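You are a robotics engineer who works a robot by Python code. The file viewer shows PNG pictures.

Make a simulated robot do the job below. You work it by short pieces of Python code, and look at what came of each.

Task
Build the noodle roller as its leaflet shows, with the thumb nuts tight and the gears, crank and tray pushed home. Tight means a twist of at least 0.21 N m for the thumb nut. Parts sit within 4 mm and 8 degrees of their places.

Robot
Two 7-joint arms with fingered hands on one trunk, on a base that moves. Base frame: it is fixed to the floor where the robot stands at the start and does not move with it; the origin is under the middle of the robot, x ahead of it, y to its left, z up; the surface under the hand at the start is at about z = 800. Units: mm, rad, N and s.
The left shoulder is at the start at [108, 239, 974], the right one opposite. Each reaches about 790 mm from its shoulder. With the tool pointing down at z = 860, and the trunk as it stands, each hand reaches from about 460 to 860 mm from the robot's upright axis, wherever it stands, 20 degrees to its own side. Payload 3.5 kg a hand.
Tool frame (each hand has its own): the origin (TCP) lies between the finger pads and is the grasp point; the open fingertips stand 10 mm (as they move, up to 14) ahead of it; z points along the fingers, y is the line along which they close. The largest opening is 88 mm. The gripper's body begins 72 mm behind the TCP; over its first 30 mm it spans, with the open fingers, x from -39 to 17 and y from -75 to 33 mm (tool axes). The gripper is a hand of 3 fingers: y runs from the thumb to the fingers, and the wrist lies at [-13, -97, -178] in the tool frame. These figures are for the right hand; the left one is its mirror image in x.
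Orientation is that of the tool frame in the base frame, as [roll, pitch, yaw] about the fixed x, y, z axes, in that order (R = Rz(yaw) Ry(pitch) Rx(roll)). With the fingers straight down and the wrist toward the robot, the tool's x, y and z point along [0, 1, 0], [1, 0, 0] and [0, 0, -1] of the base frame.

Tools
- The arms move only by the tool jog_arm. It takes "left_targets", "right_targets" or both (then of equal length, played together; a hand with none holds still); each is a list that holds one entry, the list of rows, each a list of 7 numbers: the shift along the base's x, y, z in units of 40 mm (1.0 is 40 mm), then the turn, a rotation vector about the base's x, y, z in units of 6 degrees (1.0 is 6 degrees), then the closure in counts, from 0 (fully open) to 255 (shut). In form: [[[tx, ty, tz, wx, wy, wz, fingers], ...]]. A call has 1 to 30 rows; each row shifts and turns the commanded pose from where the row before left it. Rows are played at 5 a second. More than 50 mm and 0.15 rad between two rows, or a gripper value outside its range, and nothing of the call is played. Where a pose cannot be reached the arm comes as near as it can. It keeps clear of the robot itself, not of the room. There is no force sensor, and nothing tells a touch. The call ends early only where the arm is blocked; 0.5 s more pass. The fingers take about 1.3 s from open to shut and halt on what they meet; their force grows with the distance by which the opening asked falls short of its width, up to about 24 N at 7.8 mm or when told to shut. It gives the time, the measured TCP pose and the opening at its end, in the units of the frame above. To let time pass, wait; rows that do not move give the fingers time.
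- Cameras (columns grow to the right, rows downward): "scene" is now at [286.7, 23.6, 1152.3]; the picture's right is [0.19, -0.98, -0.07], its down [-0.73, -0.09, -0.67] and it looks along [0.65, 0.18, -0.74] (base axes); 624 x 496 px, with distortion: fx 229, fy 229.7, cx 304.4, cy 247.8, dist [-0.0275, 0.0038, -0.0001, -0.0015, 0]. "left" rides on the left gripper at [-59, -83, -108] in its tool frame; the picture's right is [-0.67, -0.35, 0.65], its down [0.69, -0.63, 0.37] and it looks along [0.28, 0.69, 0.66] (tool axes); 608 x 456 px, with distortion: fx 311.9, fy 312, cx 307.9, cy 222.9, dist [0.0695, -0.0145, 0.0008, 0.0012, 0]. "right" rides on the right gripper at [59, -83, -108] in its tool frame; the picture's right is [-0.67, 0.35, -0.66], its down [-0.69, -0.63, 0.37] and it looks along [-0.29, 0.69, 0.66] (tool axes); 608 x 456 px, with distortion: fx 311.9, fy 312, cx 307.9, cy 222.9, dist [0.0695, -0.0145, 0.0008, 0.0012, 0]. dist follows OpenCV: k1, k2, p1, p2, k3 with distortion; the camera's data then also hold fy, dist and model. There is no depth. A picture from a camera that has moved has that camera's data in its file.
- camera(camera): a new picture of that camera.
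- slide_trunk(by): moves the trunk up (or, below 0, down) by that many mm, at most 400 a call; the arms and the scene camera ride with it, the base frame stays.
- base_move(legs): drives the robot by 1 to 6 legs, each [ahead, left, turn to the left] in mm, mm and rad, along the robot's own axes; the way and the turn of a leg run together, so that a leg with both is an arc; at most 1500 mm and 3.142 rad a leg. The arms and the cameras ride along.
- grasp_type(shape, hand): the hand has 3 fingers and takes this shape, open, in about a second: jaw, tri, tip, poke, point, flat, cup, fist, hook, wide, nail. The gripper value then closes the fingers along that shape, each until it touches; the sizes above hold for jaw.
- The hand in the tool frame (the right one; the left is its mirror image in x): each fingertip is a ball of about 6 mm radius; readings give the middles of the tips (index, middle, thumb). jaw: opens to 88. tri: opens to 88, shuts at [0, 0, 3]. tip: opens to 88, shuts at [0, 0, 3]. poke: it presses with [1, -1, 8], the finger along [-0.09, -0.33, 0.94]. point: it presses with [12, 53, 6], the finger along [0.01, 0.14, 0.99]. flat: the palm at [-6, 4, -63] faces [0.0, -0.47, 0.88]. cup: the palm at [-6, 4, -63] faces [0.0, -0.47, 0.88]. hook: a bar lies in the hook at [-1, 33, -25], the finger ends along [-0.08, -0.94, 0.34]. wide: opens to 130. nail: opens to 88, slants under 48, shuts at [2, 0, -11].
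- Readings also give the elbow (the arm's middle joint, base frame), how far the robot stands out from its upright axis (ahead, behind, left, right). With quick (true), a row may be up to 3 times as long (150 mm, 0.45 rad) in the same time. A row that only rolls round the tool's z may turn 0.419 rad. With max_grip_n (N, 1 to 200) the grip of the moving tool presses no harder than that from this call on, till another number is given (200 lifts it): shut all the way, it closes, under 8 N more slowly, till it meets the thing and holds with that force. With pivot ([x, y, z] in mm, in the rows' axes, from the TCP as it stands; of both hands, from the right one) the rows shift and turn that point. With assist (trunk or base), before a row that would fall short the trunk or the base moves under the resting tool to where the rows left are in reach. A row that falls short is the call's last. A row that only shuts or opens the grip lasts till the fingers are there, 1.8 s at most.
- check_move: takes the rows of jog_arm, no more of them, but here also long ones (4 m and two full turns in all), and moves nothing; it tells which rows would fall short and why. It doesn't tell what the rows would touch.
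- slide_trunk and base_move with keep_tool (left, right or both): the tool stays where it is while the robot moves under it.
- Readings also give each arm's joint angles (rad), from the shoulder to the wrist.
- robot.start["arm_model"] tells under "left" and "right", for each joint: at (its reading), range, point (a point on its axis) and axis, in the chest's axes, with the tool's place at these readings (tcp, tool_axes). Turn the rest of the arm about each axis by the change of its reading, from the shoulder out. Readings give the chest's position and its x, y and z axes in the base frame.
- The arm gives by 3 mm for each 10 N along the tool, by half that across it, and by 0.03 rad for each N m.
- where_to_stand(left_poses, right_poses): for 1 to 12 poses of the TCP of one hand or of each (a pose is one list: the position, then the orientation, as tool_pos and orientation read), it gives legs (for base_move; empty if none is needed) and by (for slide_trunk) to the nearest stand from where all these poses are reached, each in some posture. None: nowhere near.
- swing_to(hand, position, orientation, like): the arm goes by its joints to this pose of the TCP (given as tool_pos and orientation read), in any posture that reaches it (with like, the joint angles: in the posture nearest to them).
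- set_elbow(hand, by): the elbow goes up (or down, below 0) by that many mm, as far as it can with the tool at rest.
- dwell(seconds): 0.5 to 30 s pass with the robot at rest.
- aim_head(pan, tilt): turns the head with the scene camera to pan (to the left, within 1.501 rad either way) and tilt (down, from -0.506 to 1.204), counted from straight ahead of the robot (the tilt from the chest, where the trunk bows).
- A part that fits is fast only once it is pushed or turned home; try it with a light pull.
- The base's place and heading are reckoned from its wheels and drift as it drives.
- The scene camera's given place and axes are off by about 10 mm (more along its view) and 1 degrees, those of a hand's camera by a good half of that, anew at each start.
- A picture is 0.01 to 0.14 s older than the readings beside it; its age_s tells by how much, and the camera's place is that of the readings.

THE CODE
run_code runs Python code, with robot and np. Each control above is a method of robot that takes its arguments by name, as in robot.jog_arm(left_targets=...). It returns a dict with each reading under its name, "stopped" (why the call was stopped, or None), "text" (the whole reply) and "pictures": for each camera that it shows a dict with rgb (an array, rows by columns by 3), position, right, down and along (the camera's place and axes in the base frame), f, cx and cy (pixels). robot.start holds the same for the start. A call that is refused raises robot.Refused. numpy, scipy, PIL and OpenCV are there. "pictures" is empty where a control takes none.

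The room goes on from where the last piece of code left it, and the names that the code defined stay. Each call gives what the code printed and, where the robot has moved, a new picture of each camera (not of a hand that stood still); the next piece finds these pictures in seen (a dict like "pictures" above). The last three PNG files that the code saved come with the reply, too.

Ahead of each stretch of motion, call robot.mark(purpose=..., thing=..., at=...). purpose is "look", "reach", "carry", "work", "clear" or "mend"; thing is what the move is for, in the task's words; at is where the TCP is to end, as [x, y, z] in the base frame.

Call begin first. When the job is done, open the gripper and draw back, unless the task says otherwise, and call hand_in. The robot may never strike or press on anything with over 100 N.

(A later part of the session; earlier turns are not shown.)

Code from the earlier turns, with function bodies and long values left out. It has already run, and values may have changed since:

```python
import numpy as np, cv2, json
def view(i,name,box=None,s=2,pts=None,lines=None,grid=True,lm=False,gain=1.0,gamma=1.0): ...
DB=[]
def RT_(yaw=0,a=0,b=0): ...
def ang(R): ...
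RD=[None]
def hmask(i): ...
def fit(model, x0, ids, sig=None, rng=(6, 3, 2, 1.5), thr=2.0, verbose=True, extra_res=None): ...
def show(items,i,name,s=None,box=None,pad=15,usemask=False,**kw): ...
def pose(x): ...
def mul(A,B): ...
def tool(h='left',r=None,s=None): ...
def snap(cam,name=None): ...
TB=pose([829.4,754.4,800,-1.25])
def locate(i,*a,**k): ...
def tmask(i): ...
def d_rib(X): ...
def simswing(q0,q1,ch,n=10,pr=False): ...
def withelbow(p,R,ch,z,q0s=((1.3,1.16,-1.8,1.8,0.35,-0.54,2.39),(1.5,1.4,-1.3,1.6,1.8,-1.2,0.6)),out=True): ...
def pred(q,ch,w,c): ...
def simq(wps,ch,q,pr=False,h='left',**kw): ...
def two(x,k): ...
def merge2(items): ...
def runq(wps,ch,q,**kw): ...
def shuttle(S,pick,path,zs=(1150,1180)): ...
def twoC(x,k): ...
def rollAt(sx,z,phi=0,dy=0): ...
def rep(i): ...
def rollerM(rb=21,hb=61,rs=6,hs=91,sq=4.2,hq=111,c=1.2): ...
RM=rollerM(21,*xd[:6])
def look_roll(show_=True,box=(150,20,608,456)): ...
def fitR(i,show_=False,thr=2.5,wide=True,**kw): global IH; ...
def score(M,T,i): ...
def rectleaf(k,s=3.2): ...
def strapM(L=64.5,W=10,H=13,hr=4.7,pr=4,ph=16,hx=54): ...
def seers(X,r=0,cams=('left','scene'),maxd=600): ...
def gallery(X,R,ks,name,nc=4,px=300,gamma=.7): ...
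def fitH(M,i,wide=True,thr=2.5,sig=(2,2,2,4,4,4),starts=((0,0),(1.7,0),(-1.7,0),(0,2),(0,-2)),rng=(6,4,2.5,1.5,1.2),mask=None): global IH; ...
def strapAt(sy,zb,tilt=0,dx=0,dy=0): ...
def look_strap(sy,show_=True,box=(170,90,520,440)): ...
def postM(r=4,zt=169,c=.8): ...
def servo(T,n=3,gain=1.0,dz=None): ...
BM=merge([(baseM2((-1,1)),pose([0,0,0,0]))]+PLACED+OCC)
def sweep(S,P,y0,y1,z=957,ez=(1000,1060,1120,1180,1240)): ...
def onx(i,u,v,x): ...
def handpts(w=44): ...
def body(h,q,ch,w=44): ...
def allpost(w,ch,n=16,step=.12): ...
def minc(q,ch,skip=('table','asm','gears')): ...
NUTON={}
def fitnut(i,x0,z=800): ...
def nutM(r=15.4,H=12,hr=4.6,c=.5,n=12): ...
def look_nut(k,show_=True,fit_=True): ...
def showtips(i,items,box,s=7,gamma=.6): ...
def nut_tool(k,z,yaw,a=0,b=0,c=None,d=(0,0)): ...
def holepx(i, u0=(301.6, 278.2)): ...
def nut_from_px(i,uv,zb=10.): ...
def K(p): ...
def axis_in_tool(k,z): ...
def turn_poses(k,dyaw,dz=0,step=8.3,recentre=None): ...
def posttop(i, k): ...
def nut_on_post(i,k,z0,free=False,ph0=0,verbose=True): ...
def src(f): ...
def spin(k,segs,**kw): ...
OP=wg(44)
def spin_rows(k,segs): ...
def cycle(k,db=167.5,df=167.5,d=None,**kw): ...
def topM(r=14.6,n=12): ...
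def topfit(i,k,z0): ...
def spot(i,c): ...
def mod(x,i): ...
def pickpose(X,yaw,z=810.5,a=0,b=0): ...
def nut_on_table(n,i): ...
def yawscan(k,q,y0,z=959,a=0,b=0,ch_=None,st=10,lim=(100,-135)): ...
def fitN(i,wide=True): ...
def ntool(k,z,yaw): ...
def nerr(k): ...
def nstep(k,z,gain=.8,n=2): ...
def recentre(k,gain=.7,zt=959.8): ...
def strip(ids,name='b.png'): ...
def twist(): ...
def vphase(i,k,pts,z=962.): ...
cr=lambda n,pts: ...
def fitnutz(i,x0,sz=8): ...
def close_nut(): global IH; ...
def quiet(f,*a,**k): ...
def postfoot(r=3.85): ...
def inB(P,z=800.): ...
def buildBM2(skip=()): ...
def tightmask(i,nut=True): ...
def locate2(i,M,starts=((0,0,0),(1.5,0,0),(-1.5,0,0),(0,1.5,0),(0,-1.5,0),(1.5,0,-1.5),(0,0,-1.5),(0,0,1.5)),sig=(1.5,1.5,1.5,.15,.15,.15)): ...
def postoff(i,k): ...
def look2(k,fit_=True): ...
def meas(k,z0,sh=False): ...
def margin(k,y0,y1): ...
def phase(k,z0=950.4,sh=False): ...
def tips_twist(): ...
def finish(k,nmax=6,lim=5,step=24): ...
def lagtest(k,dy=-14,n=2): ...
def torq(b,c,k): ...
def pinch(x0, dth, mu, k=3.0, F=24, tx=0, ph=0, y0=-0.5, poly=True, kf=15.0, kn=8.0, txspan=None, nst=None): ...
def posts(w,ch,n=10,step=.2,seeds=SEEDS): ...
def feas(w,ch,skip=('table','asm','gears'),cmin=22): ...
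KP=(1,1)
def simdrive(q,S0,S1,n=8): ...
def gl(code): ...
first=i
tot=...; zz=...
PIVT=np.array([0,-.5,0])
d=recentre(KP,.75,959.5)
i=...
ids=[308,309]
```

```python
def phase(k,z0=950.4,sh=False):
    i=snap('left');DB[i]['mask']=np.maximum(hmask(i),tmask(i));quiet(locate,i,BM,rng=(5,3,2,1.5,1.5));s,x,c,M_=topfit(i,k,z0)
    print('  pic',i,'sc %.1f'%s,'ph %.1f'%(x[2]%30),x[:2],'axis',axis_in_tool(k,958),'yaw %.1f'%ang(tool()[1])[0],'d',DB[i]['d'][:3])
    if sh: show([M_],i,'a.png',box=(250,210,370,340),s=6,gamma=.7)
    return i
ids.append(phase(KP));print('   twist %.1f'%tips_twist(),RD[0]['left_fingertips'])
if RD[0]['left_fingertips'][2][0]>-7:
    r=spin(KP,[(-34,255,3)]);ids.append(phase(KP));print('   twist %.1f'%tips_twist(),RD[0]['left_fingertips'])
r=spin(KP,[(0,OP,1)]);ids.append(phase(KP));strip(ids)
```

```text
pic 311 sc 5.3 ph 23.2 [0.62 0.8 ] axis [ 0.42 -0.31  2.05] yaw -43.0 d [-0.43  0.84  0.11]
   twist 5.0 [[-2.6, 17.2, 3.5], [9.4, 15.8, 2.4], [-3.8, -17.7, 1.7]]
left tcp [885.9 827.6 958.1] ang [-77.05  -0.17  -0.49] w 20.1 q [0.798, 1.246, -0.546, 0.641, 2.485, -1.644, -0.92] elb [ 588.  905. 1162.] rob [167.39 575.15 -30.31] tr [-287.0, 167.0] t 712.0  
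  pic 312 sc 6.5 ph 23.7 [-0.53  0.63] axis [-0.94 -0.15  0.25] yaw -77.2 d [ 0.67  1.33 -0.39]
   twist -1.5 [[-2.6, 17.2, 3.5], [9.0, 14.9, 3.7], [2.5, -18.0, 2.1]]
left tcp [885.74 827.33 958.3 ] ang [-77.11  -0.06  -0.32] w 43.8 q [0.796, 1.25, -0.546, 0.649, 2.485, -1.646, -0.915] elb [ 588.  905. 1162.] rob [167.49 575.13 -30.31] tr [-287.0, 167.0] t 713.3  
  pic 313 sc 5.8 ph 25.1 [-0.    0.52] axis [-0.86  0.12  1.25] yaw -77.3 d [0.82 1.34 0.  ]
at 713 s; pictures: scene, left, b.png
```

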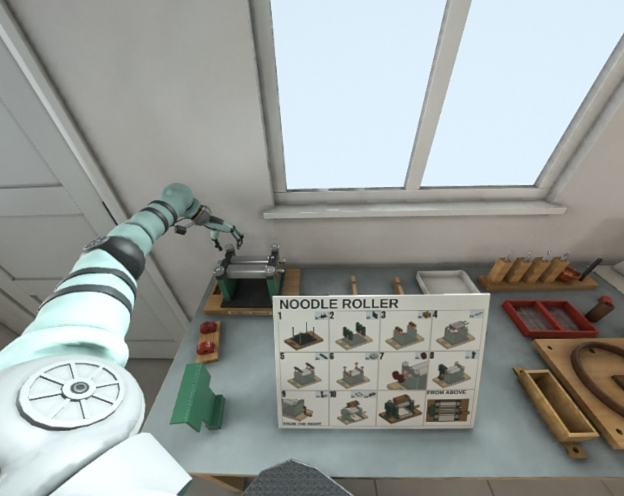

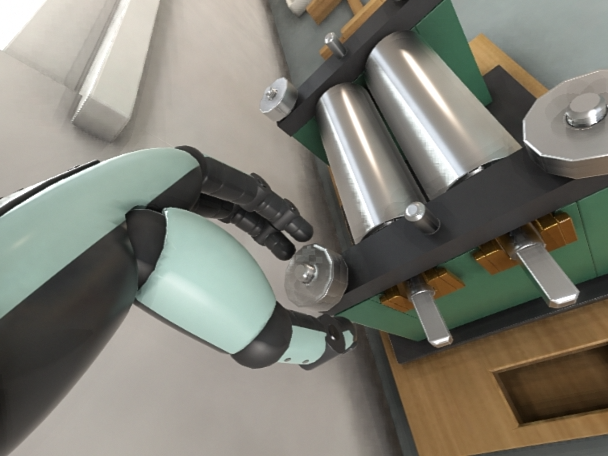

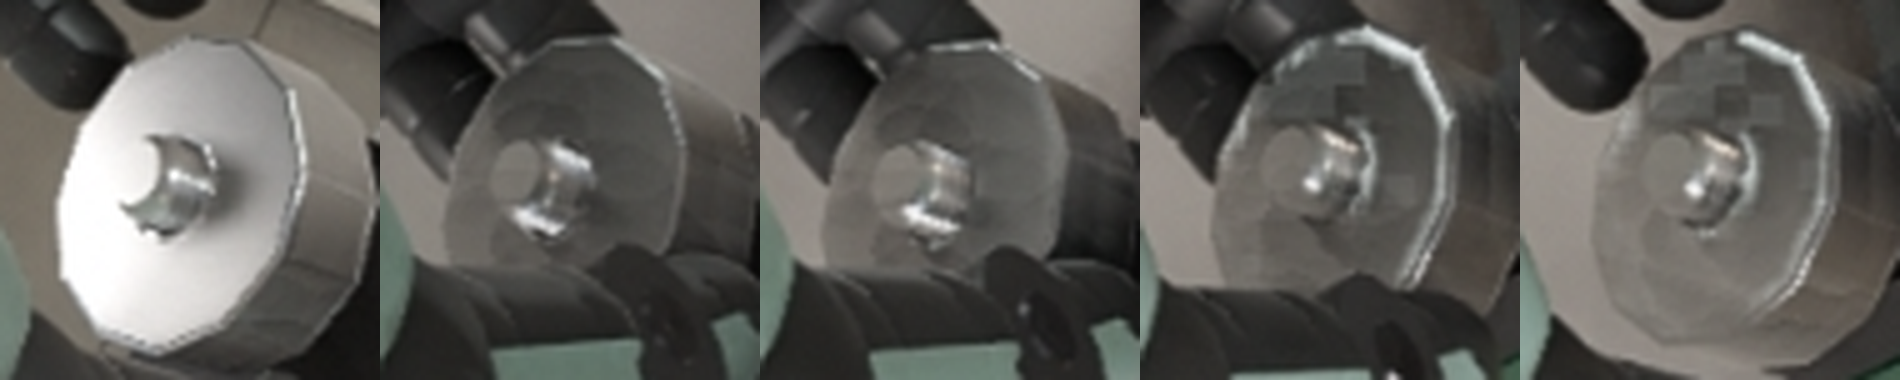

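```python
for k_ in (1.5,2,3,5):
    s=''
    for x0,dth,obs in ((-.3,16,(-1,-5.3,.75)),(.6,42,(1.8,-8.1,-1.3)),(-.9,72,(4.3,-9.8,-5.5)),(1.5,48,(5.4,-6.2,-4))):
        o=pinch(x0,dth,.7,k=k_,poly=False);s+=' | end T %.2f nut %.1f th %.1f sh %.1f pk %.2f'%(*o[-1,1:],o[:,1].max())+str(obs)
    print(k_,s)
for x0,tx,sp_ in ((0,0,24),(-1,-2.5,24),(-2.5,-5,24),(-1,-5,30),(0,-5,30),(-3,-3,20),(1,-3,30)):
    s=''
    for k_ in (1.5,2,3,5):
        o=pinch(x0,40,.7,k=k_,poly=False,tx=tx,txspan=sp_,nst=80);j=o[:,1].argmax();s+='  k%.1f pk %.2f@%2.0f F %2.0f |'%(k_,o[j,1],o[j,0],np.abs(o[:,4]).max()/.15)
    print(x0,tx,s)
```

```text
1.5  | end T 0.17 nut -1.8 th -5.1 sh 1.5 pk 0.17(-1, -5.3, 0.75) | end T 0.25 nut -2.4 th -11.8 sh 3.0 pk 0.26(1.8, -8.1, -1.3) | end T -0.03 nut -4.1 th -17.3 sh 3.2 pk 0.24(4.3, -9.8, -5.5) | end T 0.23 nut -1.9 th -13.1 sh 3.4 pk 0.27(5.4, -6.2, -4)
2  | end T 0.21 nut -1.6 th -4.8 sh 1.3 pk 0.21(-1, -5.3, 0.75) | end T 0.32 nut -2.1 th -11.2 sh 2.7 pk 0.33(1.8, -8.1, -1.3) | end T 0.02 nut -3.5 th -16.2 sh 2.6 pk 0.31(4.3, -9.8, -5.5) | end T 0.30 nut -1.5 th -12.3 sh 3.0 pk 0.34(5.4, -6.2, -4)
3  | end T 0.28 nut -1.4 th -4.4 sh 1.1 pk 0.28(-1, -5.3, 0.75) | end T 0.44 nut -1.4 th -10.0 sh 2.0 pk 0.44(1.8, -8.1, -1.3) | end T -0.14 nut -3.8 th -5.9 sh 2.9 pk 0.43(4.3, -9.8, -5.5) | end T 0.42 nut -0.8 th -11.0 sh 2.3 pk 0.45(5.4, -6.2, -4)
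5  | end T 0.39 nut -1.0 th -3.7 sh 0.7 pk 0.39(-1, -5.3, 0.75) | end T 0.61 nut -0.5 th -8.3 sh 1.1 pk 0.62(1.8, -8.1, -1.3) | end T 0.21 nut -5.5 th -2.2 sh 4.6 pk 0.48(4.3, -9.8, -5.5) | end T 0.59 nut 0.2 th -9.1 sh 1.3 pk 0.63(5.4, -6.2, -4)
0 0   k1.5 pk 0.25@35 F 19 |  k2.0 pk 0.32@36 F 17 |  k3.0 pk 0.44@38 F 12 |  k5.0 pk 0.56@32 F 15 |
-1 -2.5   k1.5 pk 0.28@30 F 26 |  k2.0 pk 0.34@32 F 24 |  k3.0 pk 0.44@35 F 20 |  k5.0 pk 0.57@34 F 17 |
-2.5 -5   k1.5 pk 0.29@27 F 33 |  k2.0 pk 0.33@28 F 31 |  k3.0 pk 0.41@32 F 28 |  k5.0 pk 0.52@31 F 25 |
-1 -5   k1.5 pk 0.31@32 F 35 |  k2.0 pk 0.36@32 F 33 |  k3.0 pk 0.45@34 F 29 |  k5.0 pk 0.58@36 F 25 |
0 -5   k1.5 pk 0.34@32 F 36 |  k2.0 pk 0.39@32 F 34 |  k3.0 pk 0.48@34 F 31 |  k5.0 pk 0.63@39 F 24 |
-3 -3   k1.5 pk 0.25@26 F 26 |  k2.0 pk 0.30@30 F 24 |  k3.0 pk 0.39@33 F 20 |  k5.0 pk 0.45@24 F 25 |
1 -3   k1.5 pk 0.32@32 F 30 |  k2.0 pk 0.38@34 F 28 |  k3.0 pk 0.48@36 F 25 |  k5.0 pk 0.52@25 F 14 |
at 713 s; pictures: none, as the robot has not moved
```

```python
d=recentre(KP,.75,959.5);print(d)
r=spin(KP,[(8,OP,1,d),(84,OP,4),(0,255,1),(-92,255,6)],max_grip_n=200);b=phase(KP);print(RD[0]['left_fingertips'])
r=spin(KP,[(0,OP,1)]);c=phase(KP,sh=True);torq(b,c,KP);strip([313,b,c])
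```

```text
[-0.53 -0.6   0.19]
left tcp [882.55 824.32 959.8 ] ang [-77.16   0.06  -0.78] w 17.9 q [0.789, 1.262, -0.586, 0.67, 2.522, -1.613, -0.93] elb [ 589.  909. 1166.] rob [167.27 575.08 -30.31] tr [-287.0, 167.0] t 717.2  
  pic 314 sc 7.1 ph 17.6 [-0.4   0.84] axis [ 3.48 -2.37  0.44] yaw -77.3 d [1.47 0.7  0.51]
[[-5.9, 12.0, 2.8], [10.4, 14.0, 1.7], [-10.6, -13.6, 1.5]]
left tcp [885.57 826.04 959.3 ] ang [-77.11   0.17  -0.38] w 44.7 q [0.801, 1.26, -0.592, 0.658, 2.513, -1.623, -0.927] elb [ 587.  906. 1166.] rob [167.49 575.13 -30.31] tr [-287.0, 167.0] t 718.7  
  pic 315 sc 5.6 ph 16.0 [-0.13  0.52] axis [-0.39 -0.21  1.62] yaw -77.2 d [ 0.77  0.69 -0.11]
  loaded-open: shift [-3.87  2.16  1.15] turn [-0.56 -0.07  0.05] nut at [ 3.48 -2.37] torque est -0.04 [[-5.9, 12.0, 2.8], [10.4, 14.0, 1.7], [-10.6, -13.6, 1.5]]
at 719 s; pictures: scene, a.png, b.png
```

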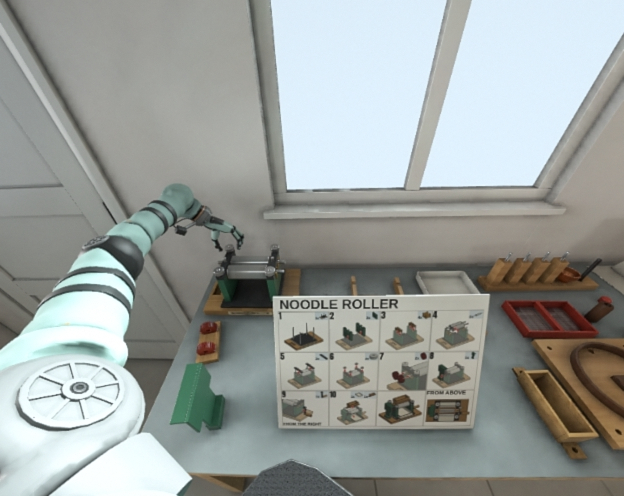

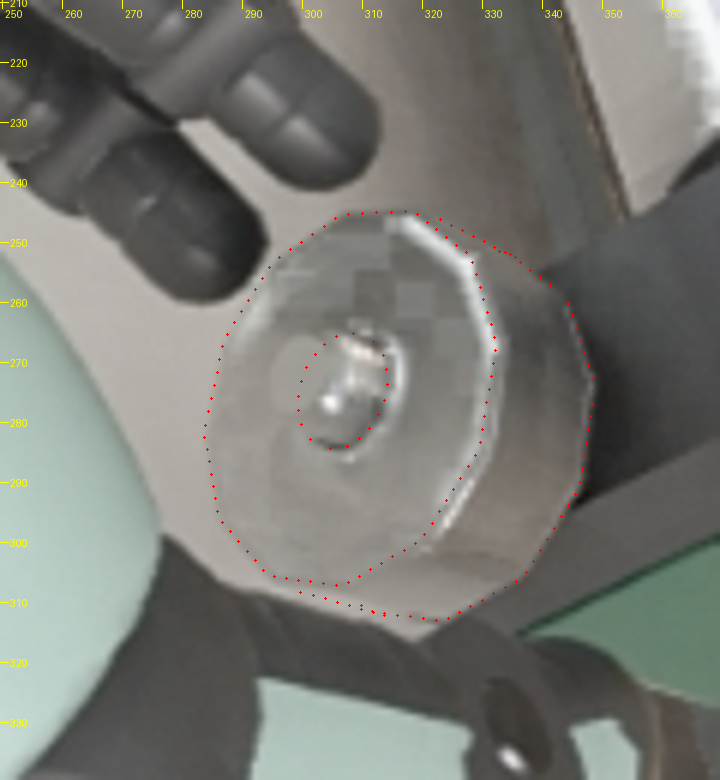

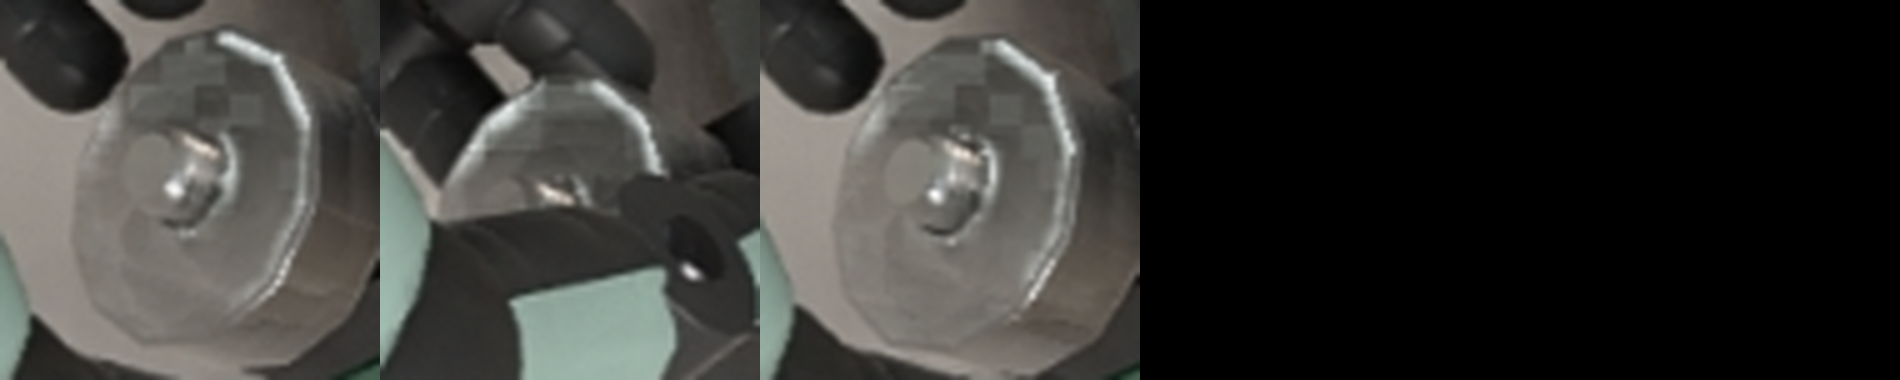

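```python
def lean_turn(k,x0=-3,tx=-3,dth=41):
    global PIVT
    PIVT=np.array([x0,-.5,0]);d=recentre(k,.8,959.5);y0=ang(tool()[1])[0]
    t=RT_(y0+dth/2)@np.array([tx,0,0]);t[2]=0
    r=spin(k,[(8,OP,1,d),(dth-8,OP,2)]);a=phase(k)
    r=spin(k,[(0,255,1),(-dth,255,5,t)],max_grip_n=200);b=phase(k)
    r=spin(k,[(0,OP,1)]);c=phase(k,sh=True);torq(b,c,k);return a,b,c
a,b,c=lean_turn(KP);strip([315,a,b,c])
```

```text
left tcp [885.99 829.01 960.5 ] ang [-36.14   0.17  -0.21] w 44.6 q [0.588, 1.564, -0.764, 1.26, 2.142, -0.803, -0.194] elb [ 545.  968. 1212.] rob [167.49 575.13 -30.31] tr [-287.0, 167.0] t 719.9  
  pic 316 sc 5.0 ph 19.2 [0.89 0.8 ] axis [-2.39 -0.07  2.53] yaw -36.2 d [-0.1   0.57  0.24]
left tcp [886.49 826.05 961.  ] ang [-76.7    0.29  -0.26] w 19.1 q [0.784, 1.283, -0.597, 0.703, 2.52, -1.593, -0.915] elb [ 588.  912. 1166.] rob [167.49 575.13 -30.31] tr [-287.0, 167.0] t 722.2  
  pic 317 sc 7.1 ph 16.8 [-0.03  0.78] axis [-1.   -0.45  1.59] yaw -76.8 d [0.45 1.46 0.53]
left tcp [883.45 824.23 959.  ] ang [-76.99   0.11  -0.21] w 43.9 q [0.787, 1.278, -0.599, 0.7, 2.519, -1.599, -0.915] elb [ 585.  909. 1164.] rob [167.39 575.15 -30.31] tr [-287.0, 167.0] t 723.6  
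  pic 318 sc 5.5 ph 17.7 [-0.51  0.81] axis [ 1.74 -2.15  0.97] yaw -77.0 d [-0.28  1.21  0.47]
  loaded-open: shift [ 2.74 -1.71 -0.63] turn [-0.04  0.08 -0.26] nut at [-0.99 -0.44] torque est 0.17 [[-4.6, 16.1, 3.1], [11.0, 12.6, 3.4], [-6.0, -17.4, 2.4]]
at 724 s; pictures: scene, a.png, b.png
```

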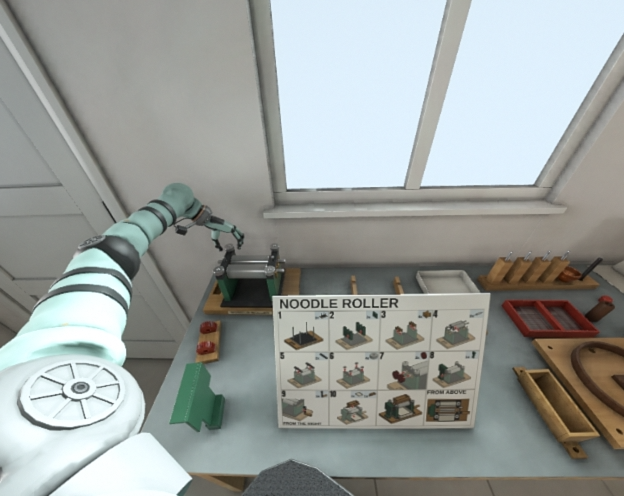

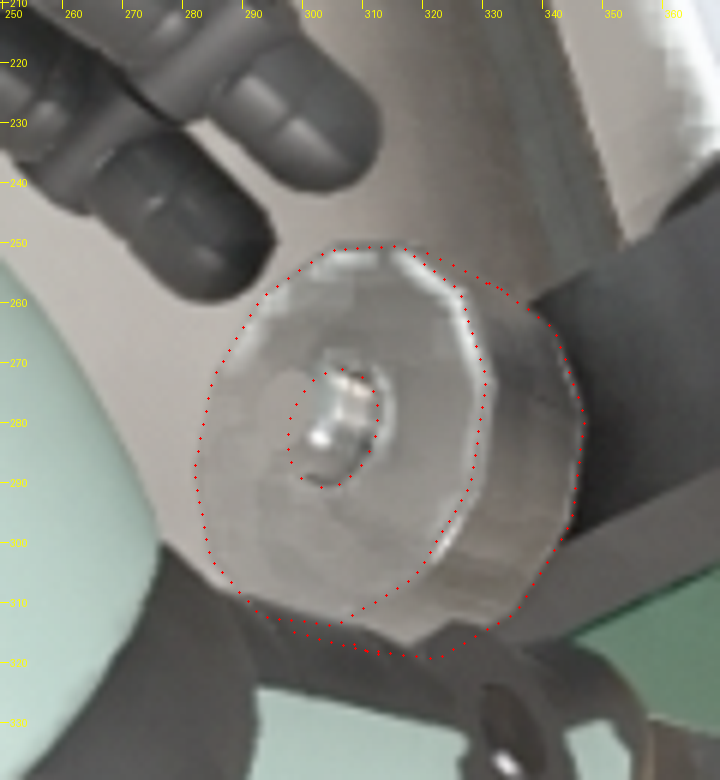

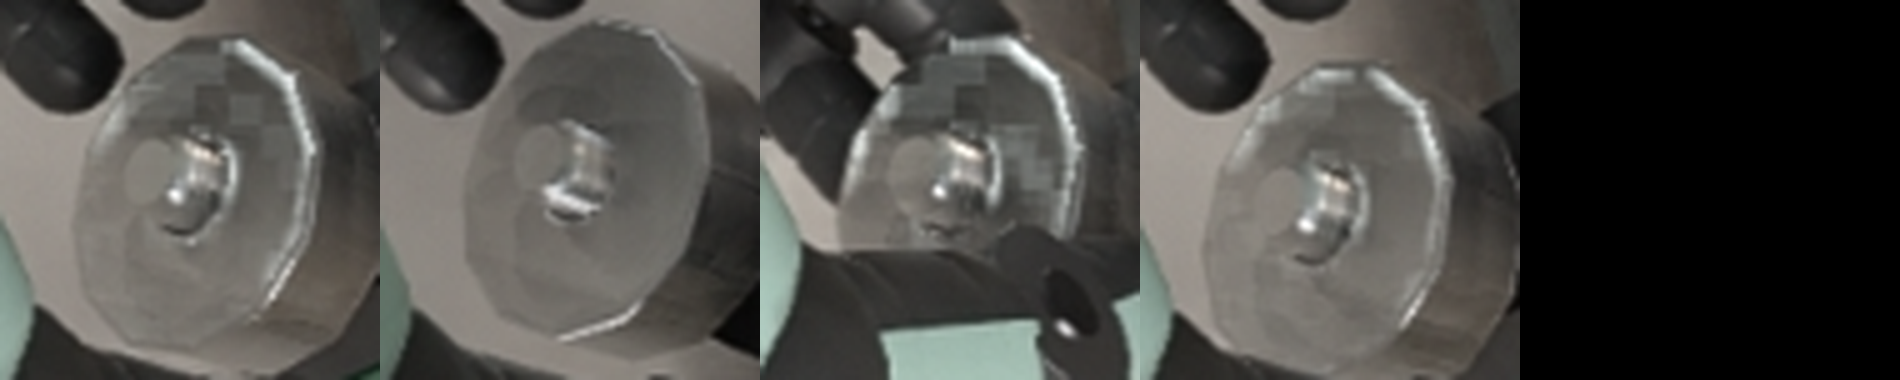

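```python
NUTON[KP]=16
view(318,'a.png',box=(370,200,600,370),s=6,gamma=.75)
view(280,'b.png',box=(230,320,370,440),s=8,gamma=.75)
view(260,'c.png',box=(240,330,380,456),s=8,gamma=.75)
print(len(RM['E']),RM['box']);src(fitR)
```

```text
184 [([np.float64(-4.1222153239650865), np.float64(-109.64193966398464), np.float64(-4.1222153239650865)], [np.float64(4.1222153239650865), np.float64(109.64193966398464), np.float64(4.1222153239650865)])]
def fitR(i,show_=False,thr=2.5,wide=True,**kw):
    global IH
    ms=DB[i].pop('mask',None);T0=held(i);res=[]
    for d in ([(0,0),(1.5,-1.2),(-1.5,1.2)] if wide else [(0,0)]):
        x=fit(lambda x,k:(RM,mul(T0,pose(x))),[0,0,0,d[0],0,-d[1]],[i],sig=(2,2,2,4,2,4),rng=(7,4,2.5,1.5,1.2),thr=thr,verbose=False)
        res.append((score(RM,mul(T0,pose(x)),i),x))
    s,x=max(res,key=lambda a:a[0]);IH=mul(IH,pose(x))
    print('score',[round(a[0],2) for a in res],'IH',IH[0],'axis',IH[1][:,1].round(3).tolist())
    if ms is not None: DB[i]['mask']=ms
at 724 s; pictures: a.png, b.png, c.png
```

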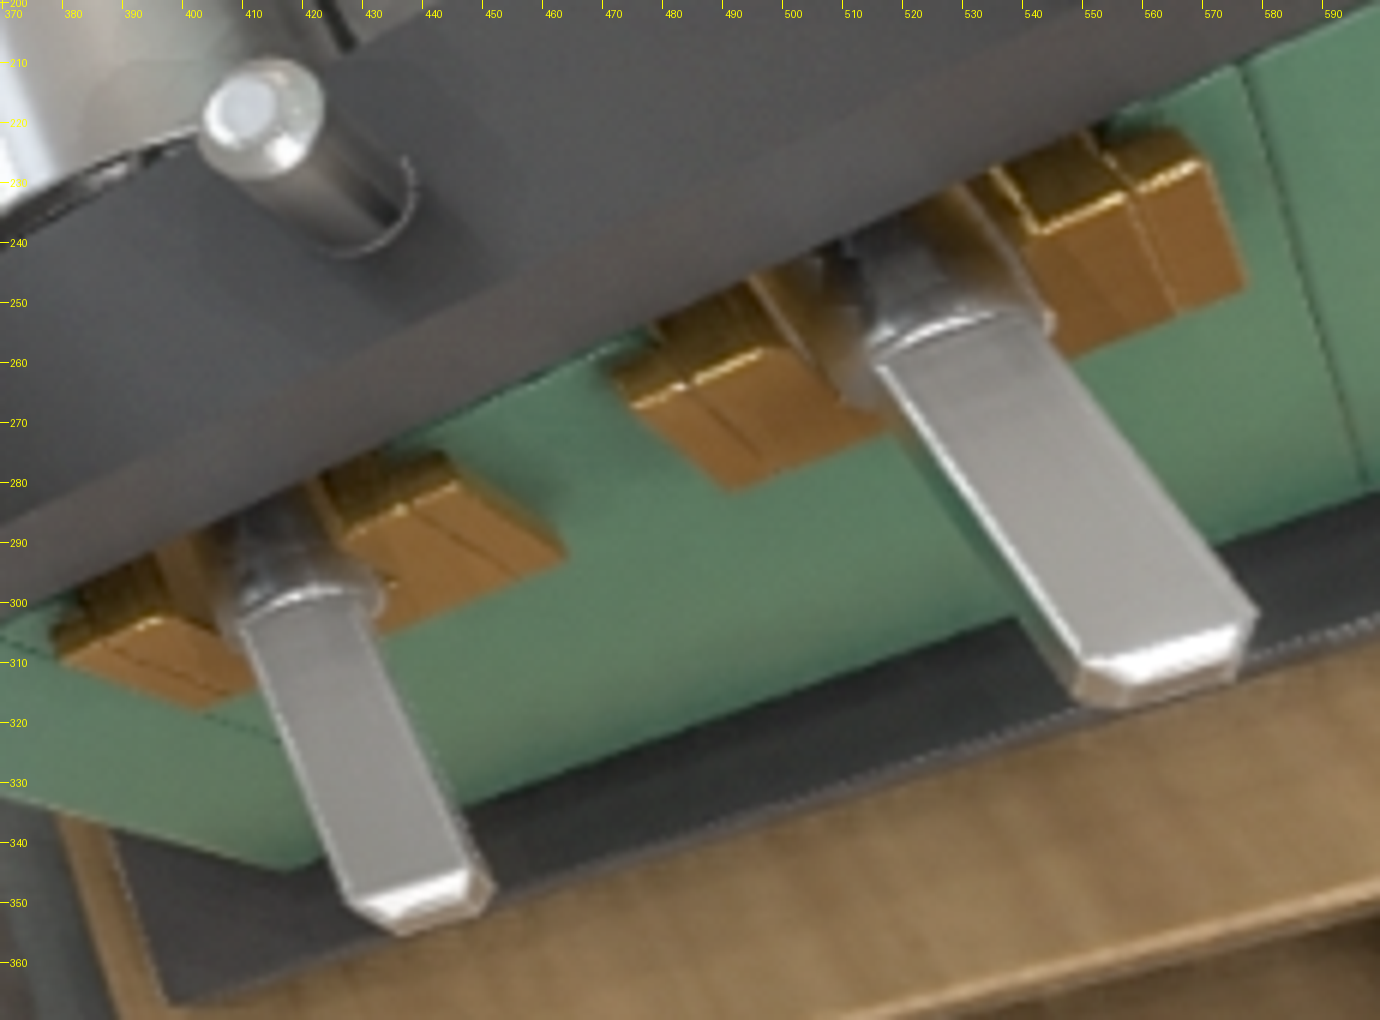

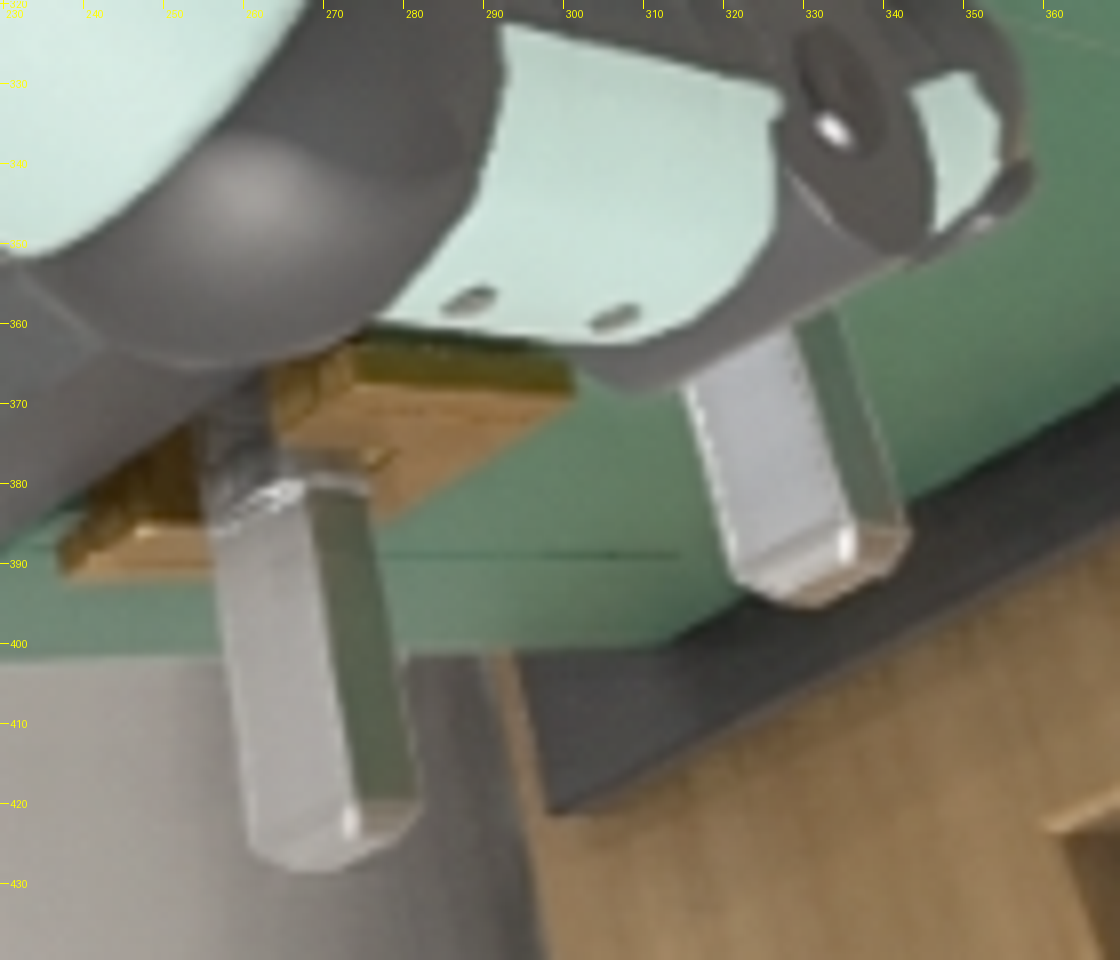

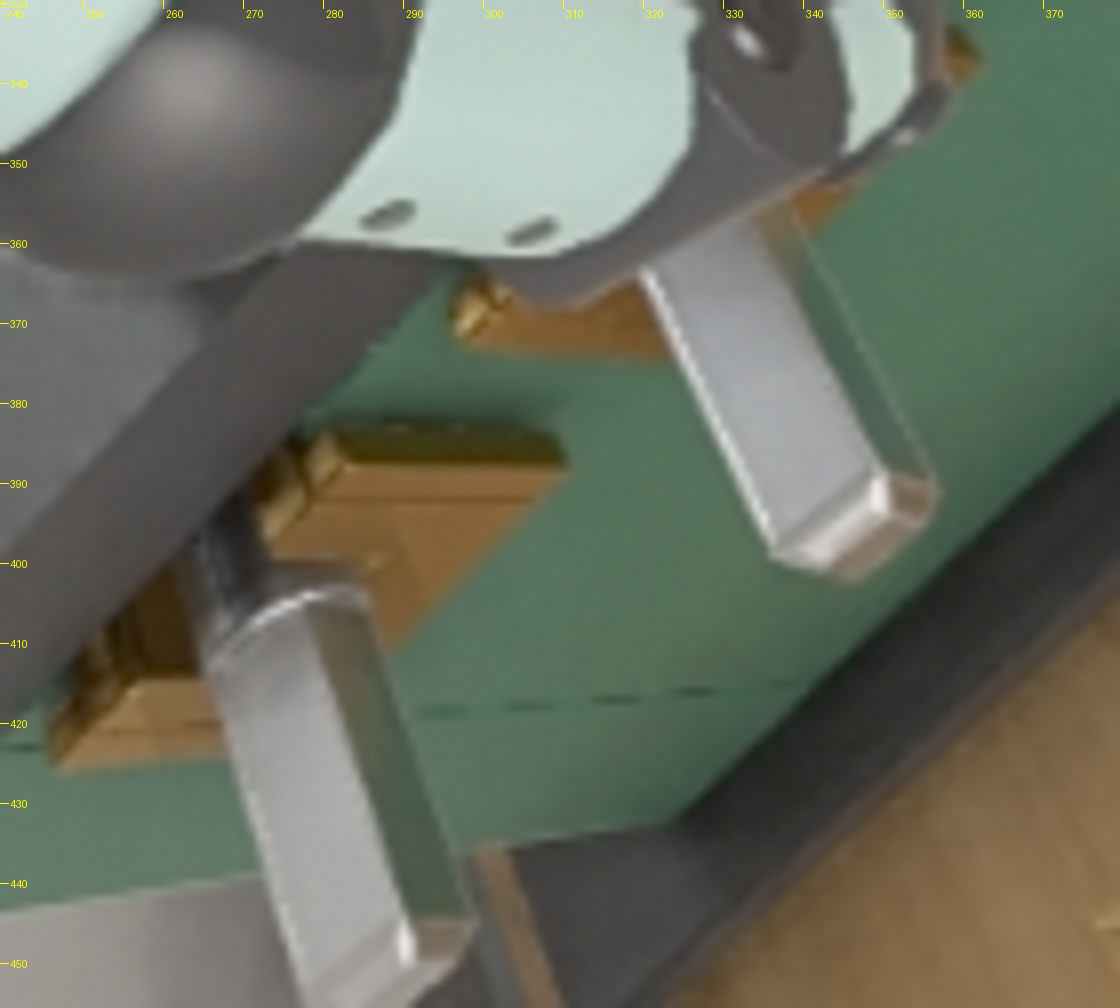

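```python
def sqM(a=8.25,y0=90.6,y1=110,c=1.2,sg=1):
    h=a/2;cs=[(h,h),(-h,h),(-h,-h),(h,-h)];g=(h-c)/h;E=[]
    for n,(x,z) in enumerate(cs):
        x2_,z2_=cs[(n+1)%4]
        E+=[np.array([[x,sg*y0,z],[x,sg*(y1-c),z]]),np.array([[x,sg*(y1-c),z],[x2_,sg*(y1-c),z2_]]),np.array([[x*g,sg*y1,z*g],[x2_*g,sg*y1,z2_*g]])]
    lo,hi=sorted([sg*y0,sg*(y1-c)])
    return dict(E=E,cyl=[],box=[([-h+.05,lo,-h+.05],[h-.05,hi,h-.05])])
def sqT(x,z,ph,y=0): return mul(TB,pose([x,y,z,0,ph,0]))
ids=[260,259,258,280,278,274,318,315,313,307,306,311]
for i_ in ids:
    DB[i_]['mask']=np.maximum(hmask(i_),tmask(i_))
SQ={}
for nm,x0 in (('F',-22.3),('R',22.3)):
    for sub in (ids,ids[:6],ids[6:]):
        b=None
        for ph in (-12,-6,0):
            m=lambda x,_:(sqM(x[4],y1=x[3],c=x[5]),sqT(x[0],x[1],x[2]))
            x=fit(m,[x0,124.2,ph,110,8.25,1.2],sub,sig=[1,.7,6,1,.3,.3],rng=(3,2,1.5,1.2),verbose=False);s=np.mean([score(*m(x,0),j) for j in sub])
            if b is None or s>b[0]: b=(s,x)
        print(nm,len(sub),b)
        if sub is ids: SQ[nm]=b[1]
sqs=lambda:[(sqM(x[4],y1=x[3],c=x[5]),sqT(*x[:3])) for x in SQ.values()]
show(sqs(),318,'a.png',box=(390,230,600,370),s=6.5);show(sqs(),280,'b.png',box=(230,340,370,440),s=9)
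```

```text
F 12 (np.float64(5.391300578912099), array([-22.74, 124.73, -14.09, 110.24,   8.29,   0.66]))
F 6 (np.float64(5.705540895462036), array([-22.61, 124.55, -14.32, 110.84,   8.24,   0.97]))
F 6 (np.float64(6.0663777987162275), array([-22.82, 125.78, -11.24, 110.47,   8.37,   0.68]))
R 12 (np.float64(5.767788112163544), array([ 21.57, 124.31, -14.96, 110.89,   8.29,   1.41]))
R 6 (np.float64(5.499721924463908), array([ 21.08, 124.76, -14.4 , 110.84,   8.19,   1.05]))
R 6 (np.float64(6.135528723398845), array([ 21.76, 123.79, -15.26, 110.78,   8.39,   1.45]))
at 724 s; pictures: a.png, b.png
```

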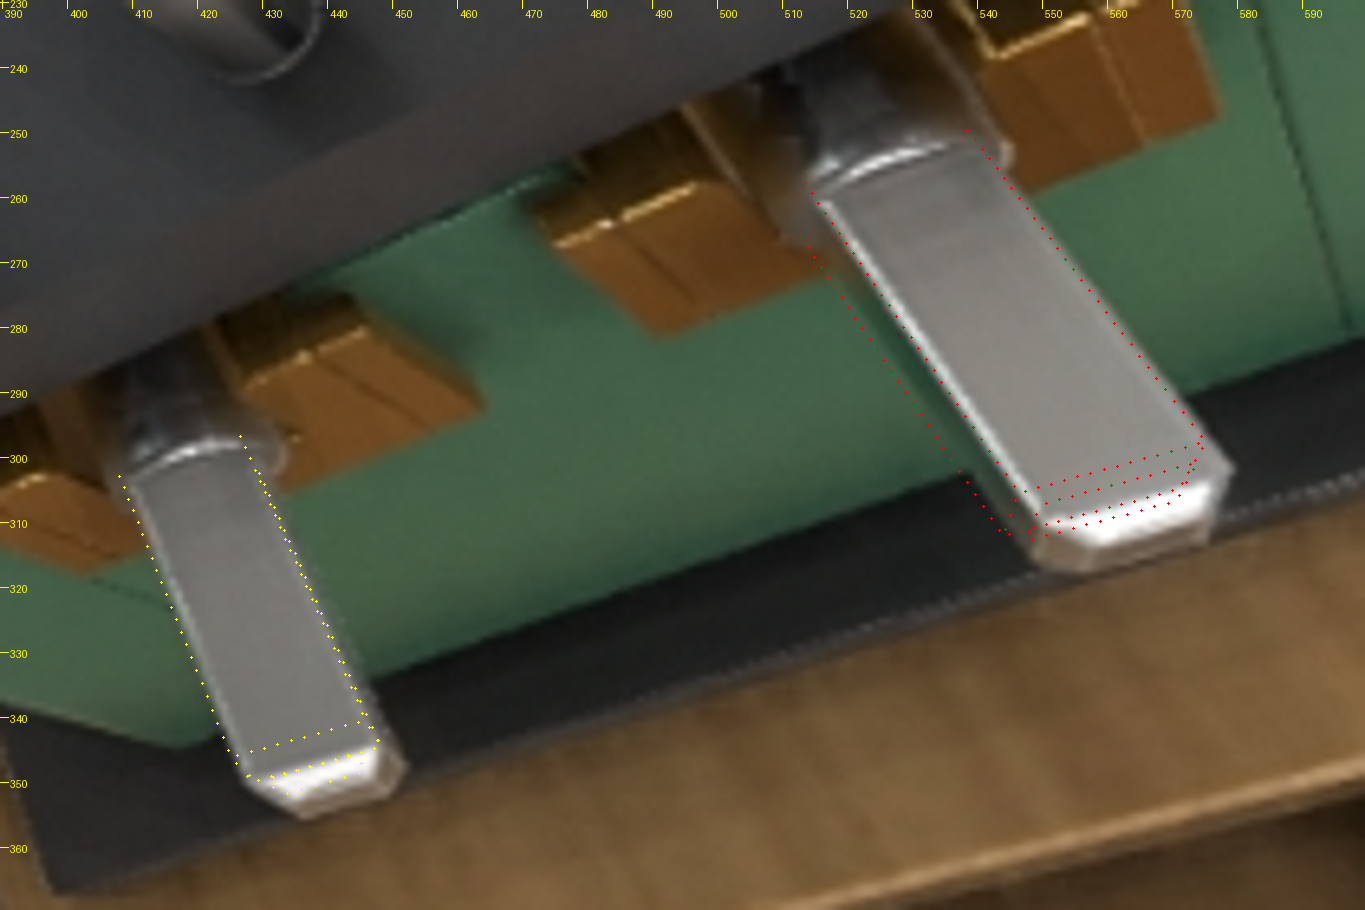

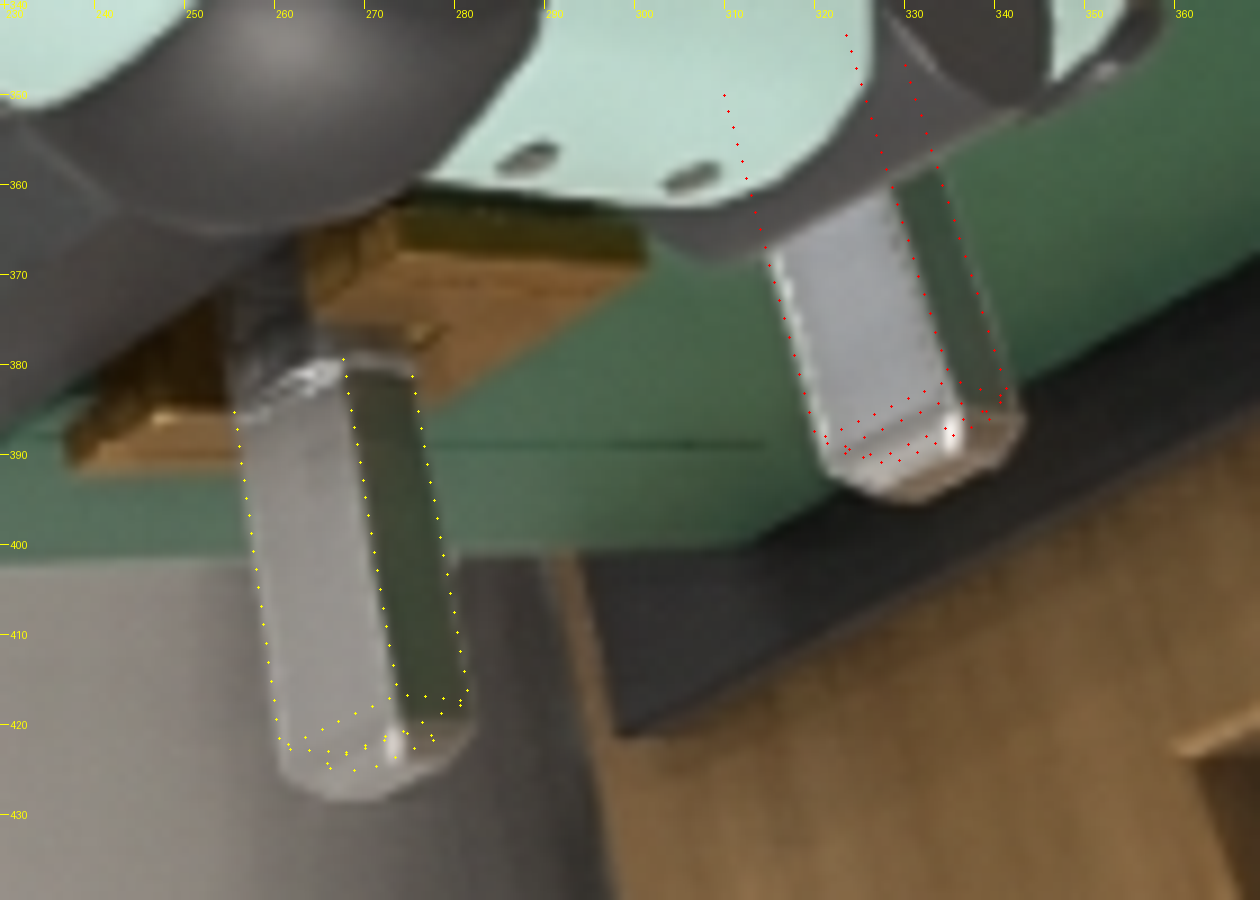

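```python
for nm,x0 in (('F',-22.5),('R',21.8)):
    for sub in (ids,ids[:6],ids[6:],[318],[315],[313],[311],[280],[274],[260]):
        b=None
        for ph in (-16,-11,-6):
            m=lambda x,_:(sqM(x[4],y1=x[3],c=x[5]),sqT(x[0],x[1],x[2]))
            one=len(sub)==1;x00=SQ[nm] if one else [x0,124.3,ph,112.5,8.25,1.5];x00=np.array(x00,float);x00[2]=ph
            x=fit(m,x00,sub,sig=[.6,.3,6,.5,.03,.03] if one else [1,.7,6,1,.3,.3],rng=(2.5,2,1.5,1.2),verbose=False);s=np.mean([score(*m(x,0),j) for j in sub])
            if b is None or s>b[0]: b=(s,x)
        print(nm,sub if one else len(sub),'%.2f'%b[0],b[1])
        if sub is ids: SQ[nm]=b[1]
show(sqs(),318,'a.png',box=(390,230,600,370),s=6.5);show(sqs(),280,'b.png',box=(230,340,370,440),s=9)
```

```text
F 12 6.56 [-22.94 124.38 -10.03 112.63   8.47   1.39]
F 6 6.13 [-22.81 124.84 -14.45 112.46   8.23   1.35]
F 6 7.44 [-22.82 125.88 -11.42 112.96   8.34   1.39]
F [318] 7.91 [-23.06 124.36 -10.51 112.55   8.47   1.39]
F [315] 7.74 [-22.91 124.37 -10.43 112.66   8.47   1.39]
F [313] 7.71 [-22.83 124.37 -10.36 112.64   8.47   1.39]
F [311] 7.71 [-22.52 124.37 -11.61 112.79   8.47   1.39]
F [280] 6.46 [-22.47 124.45 -15.19 112.52   8.47   1.39]
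F [274] 5.91 [-22.84 124.41 -12.85 112.61   8.47   1.39]
F [260] 6.29 [-23.1  124.41  -8.68 112.21   8.47   1.39]
R 12 6.27 [ 21.56 124.31 -14.78 112.49   8.3    1.43]
R 6 5.89 [ 20.92 124.95 -14.58 112.65   8.22   1.47]
R 6 6.74 [ 21.85 123.45 -15.26 112.33   8.4    1.42]
R [318] 7.36 [ 21.39 124.3  -15.68 112.46   8.3    1.43]
R [315] 7.30 [ 21.6  124.31 -14.86 112.57   8.3    1.43]
R [313] 7.33 [ 21.64 124.32 -14.29 112.56   8.3    1.43]
R [311] 5.59 [ 21.66 124.33  -9.32 112.15   8.31   1.43]
R [280] 5.94 [ 21.73 124.34 -14.26 112.55   8.3    1.43]
R [274] 4.70 [ 21.75 124.37 -14.47 112.38   8.3    1.43]
R [260] 6.41 [ 21.39 124.25 -14.59 112.51   8.3    1.43]
at 724 s; pictures: a.png, b.png
```

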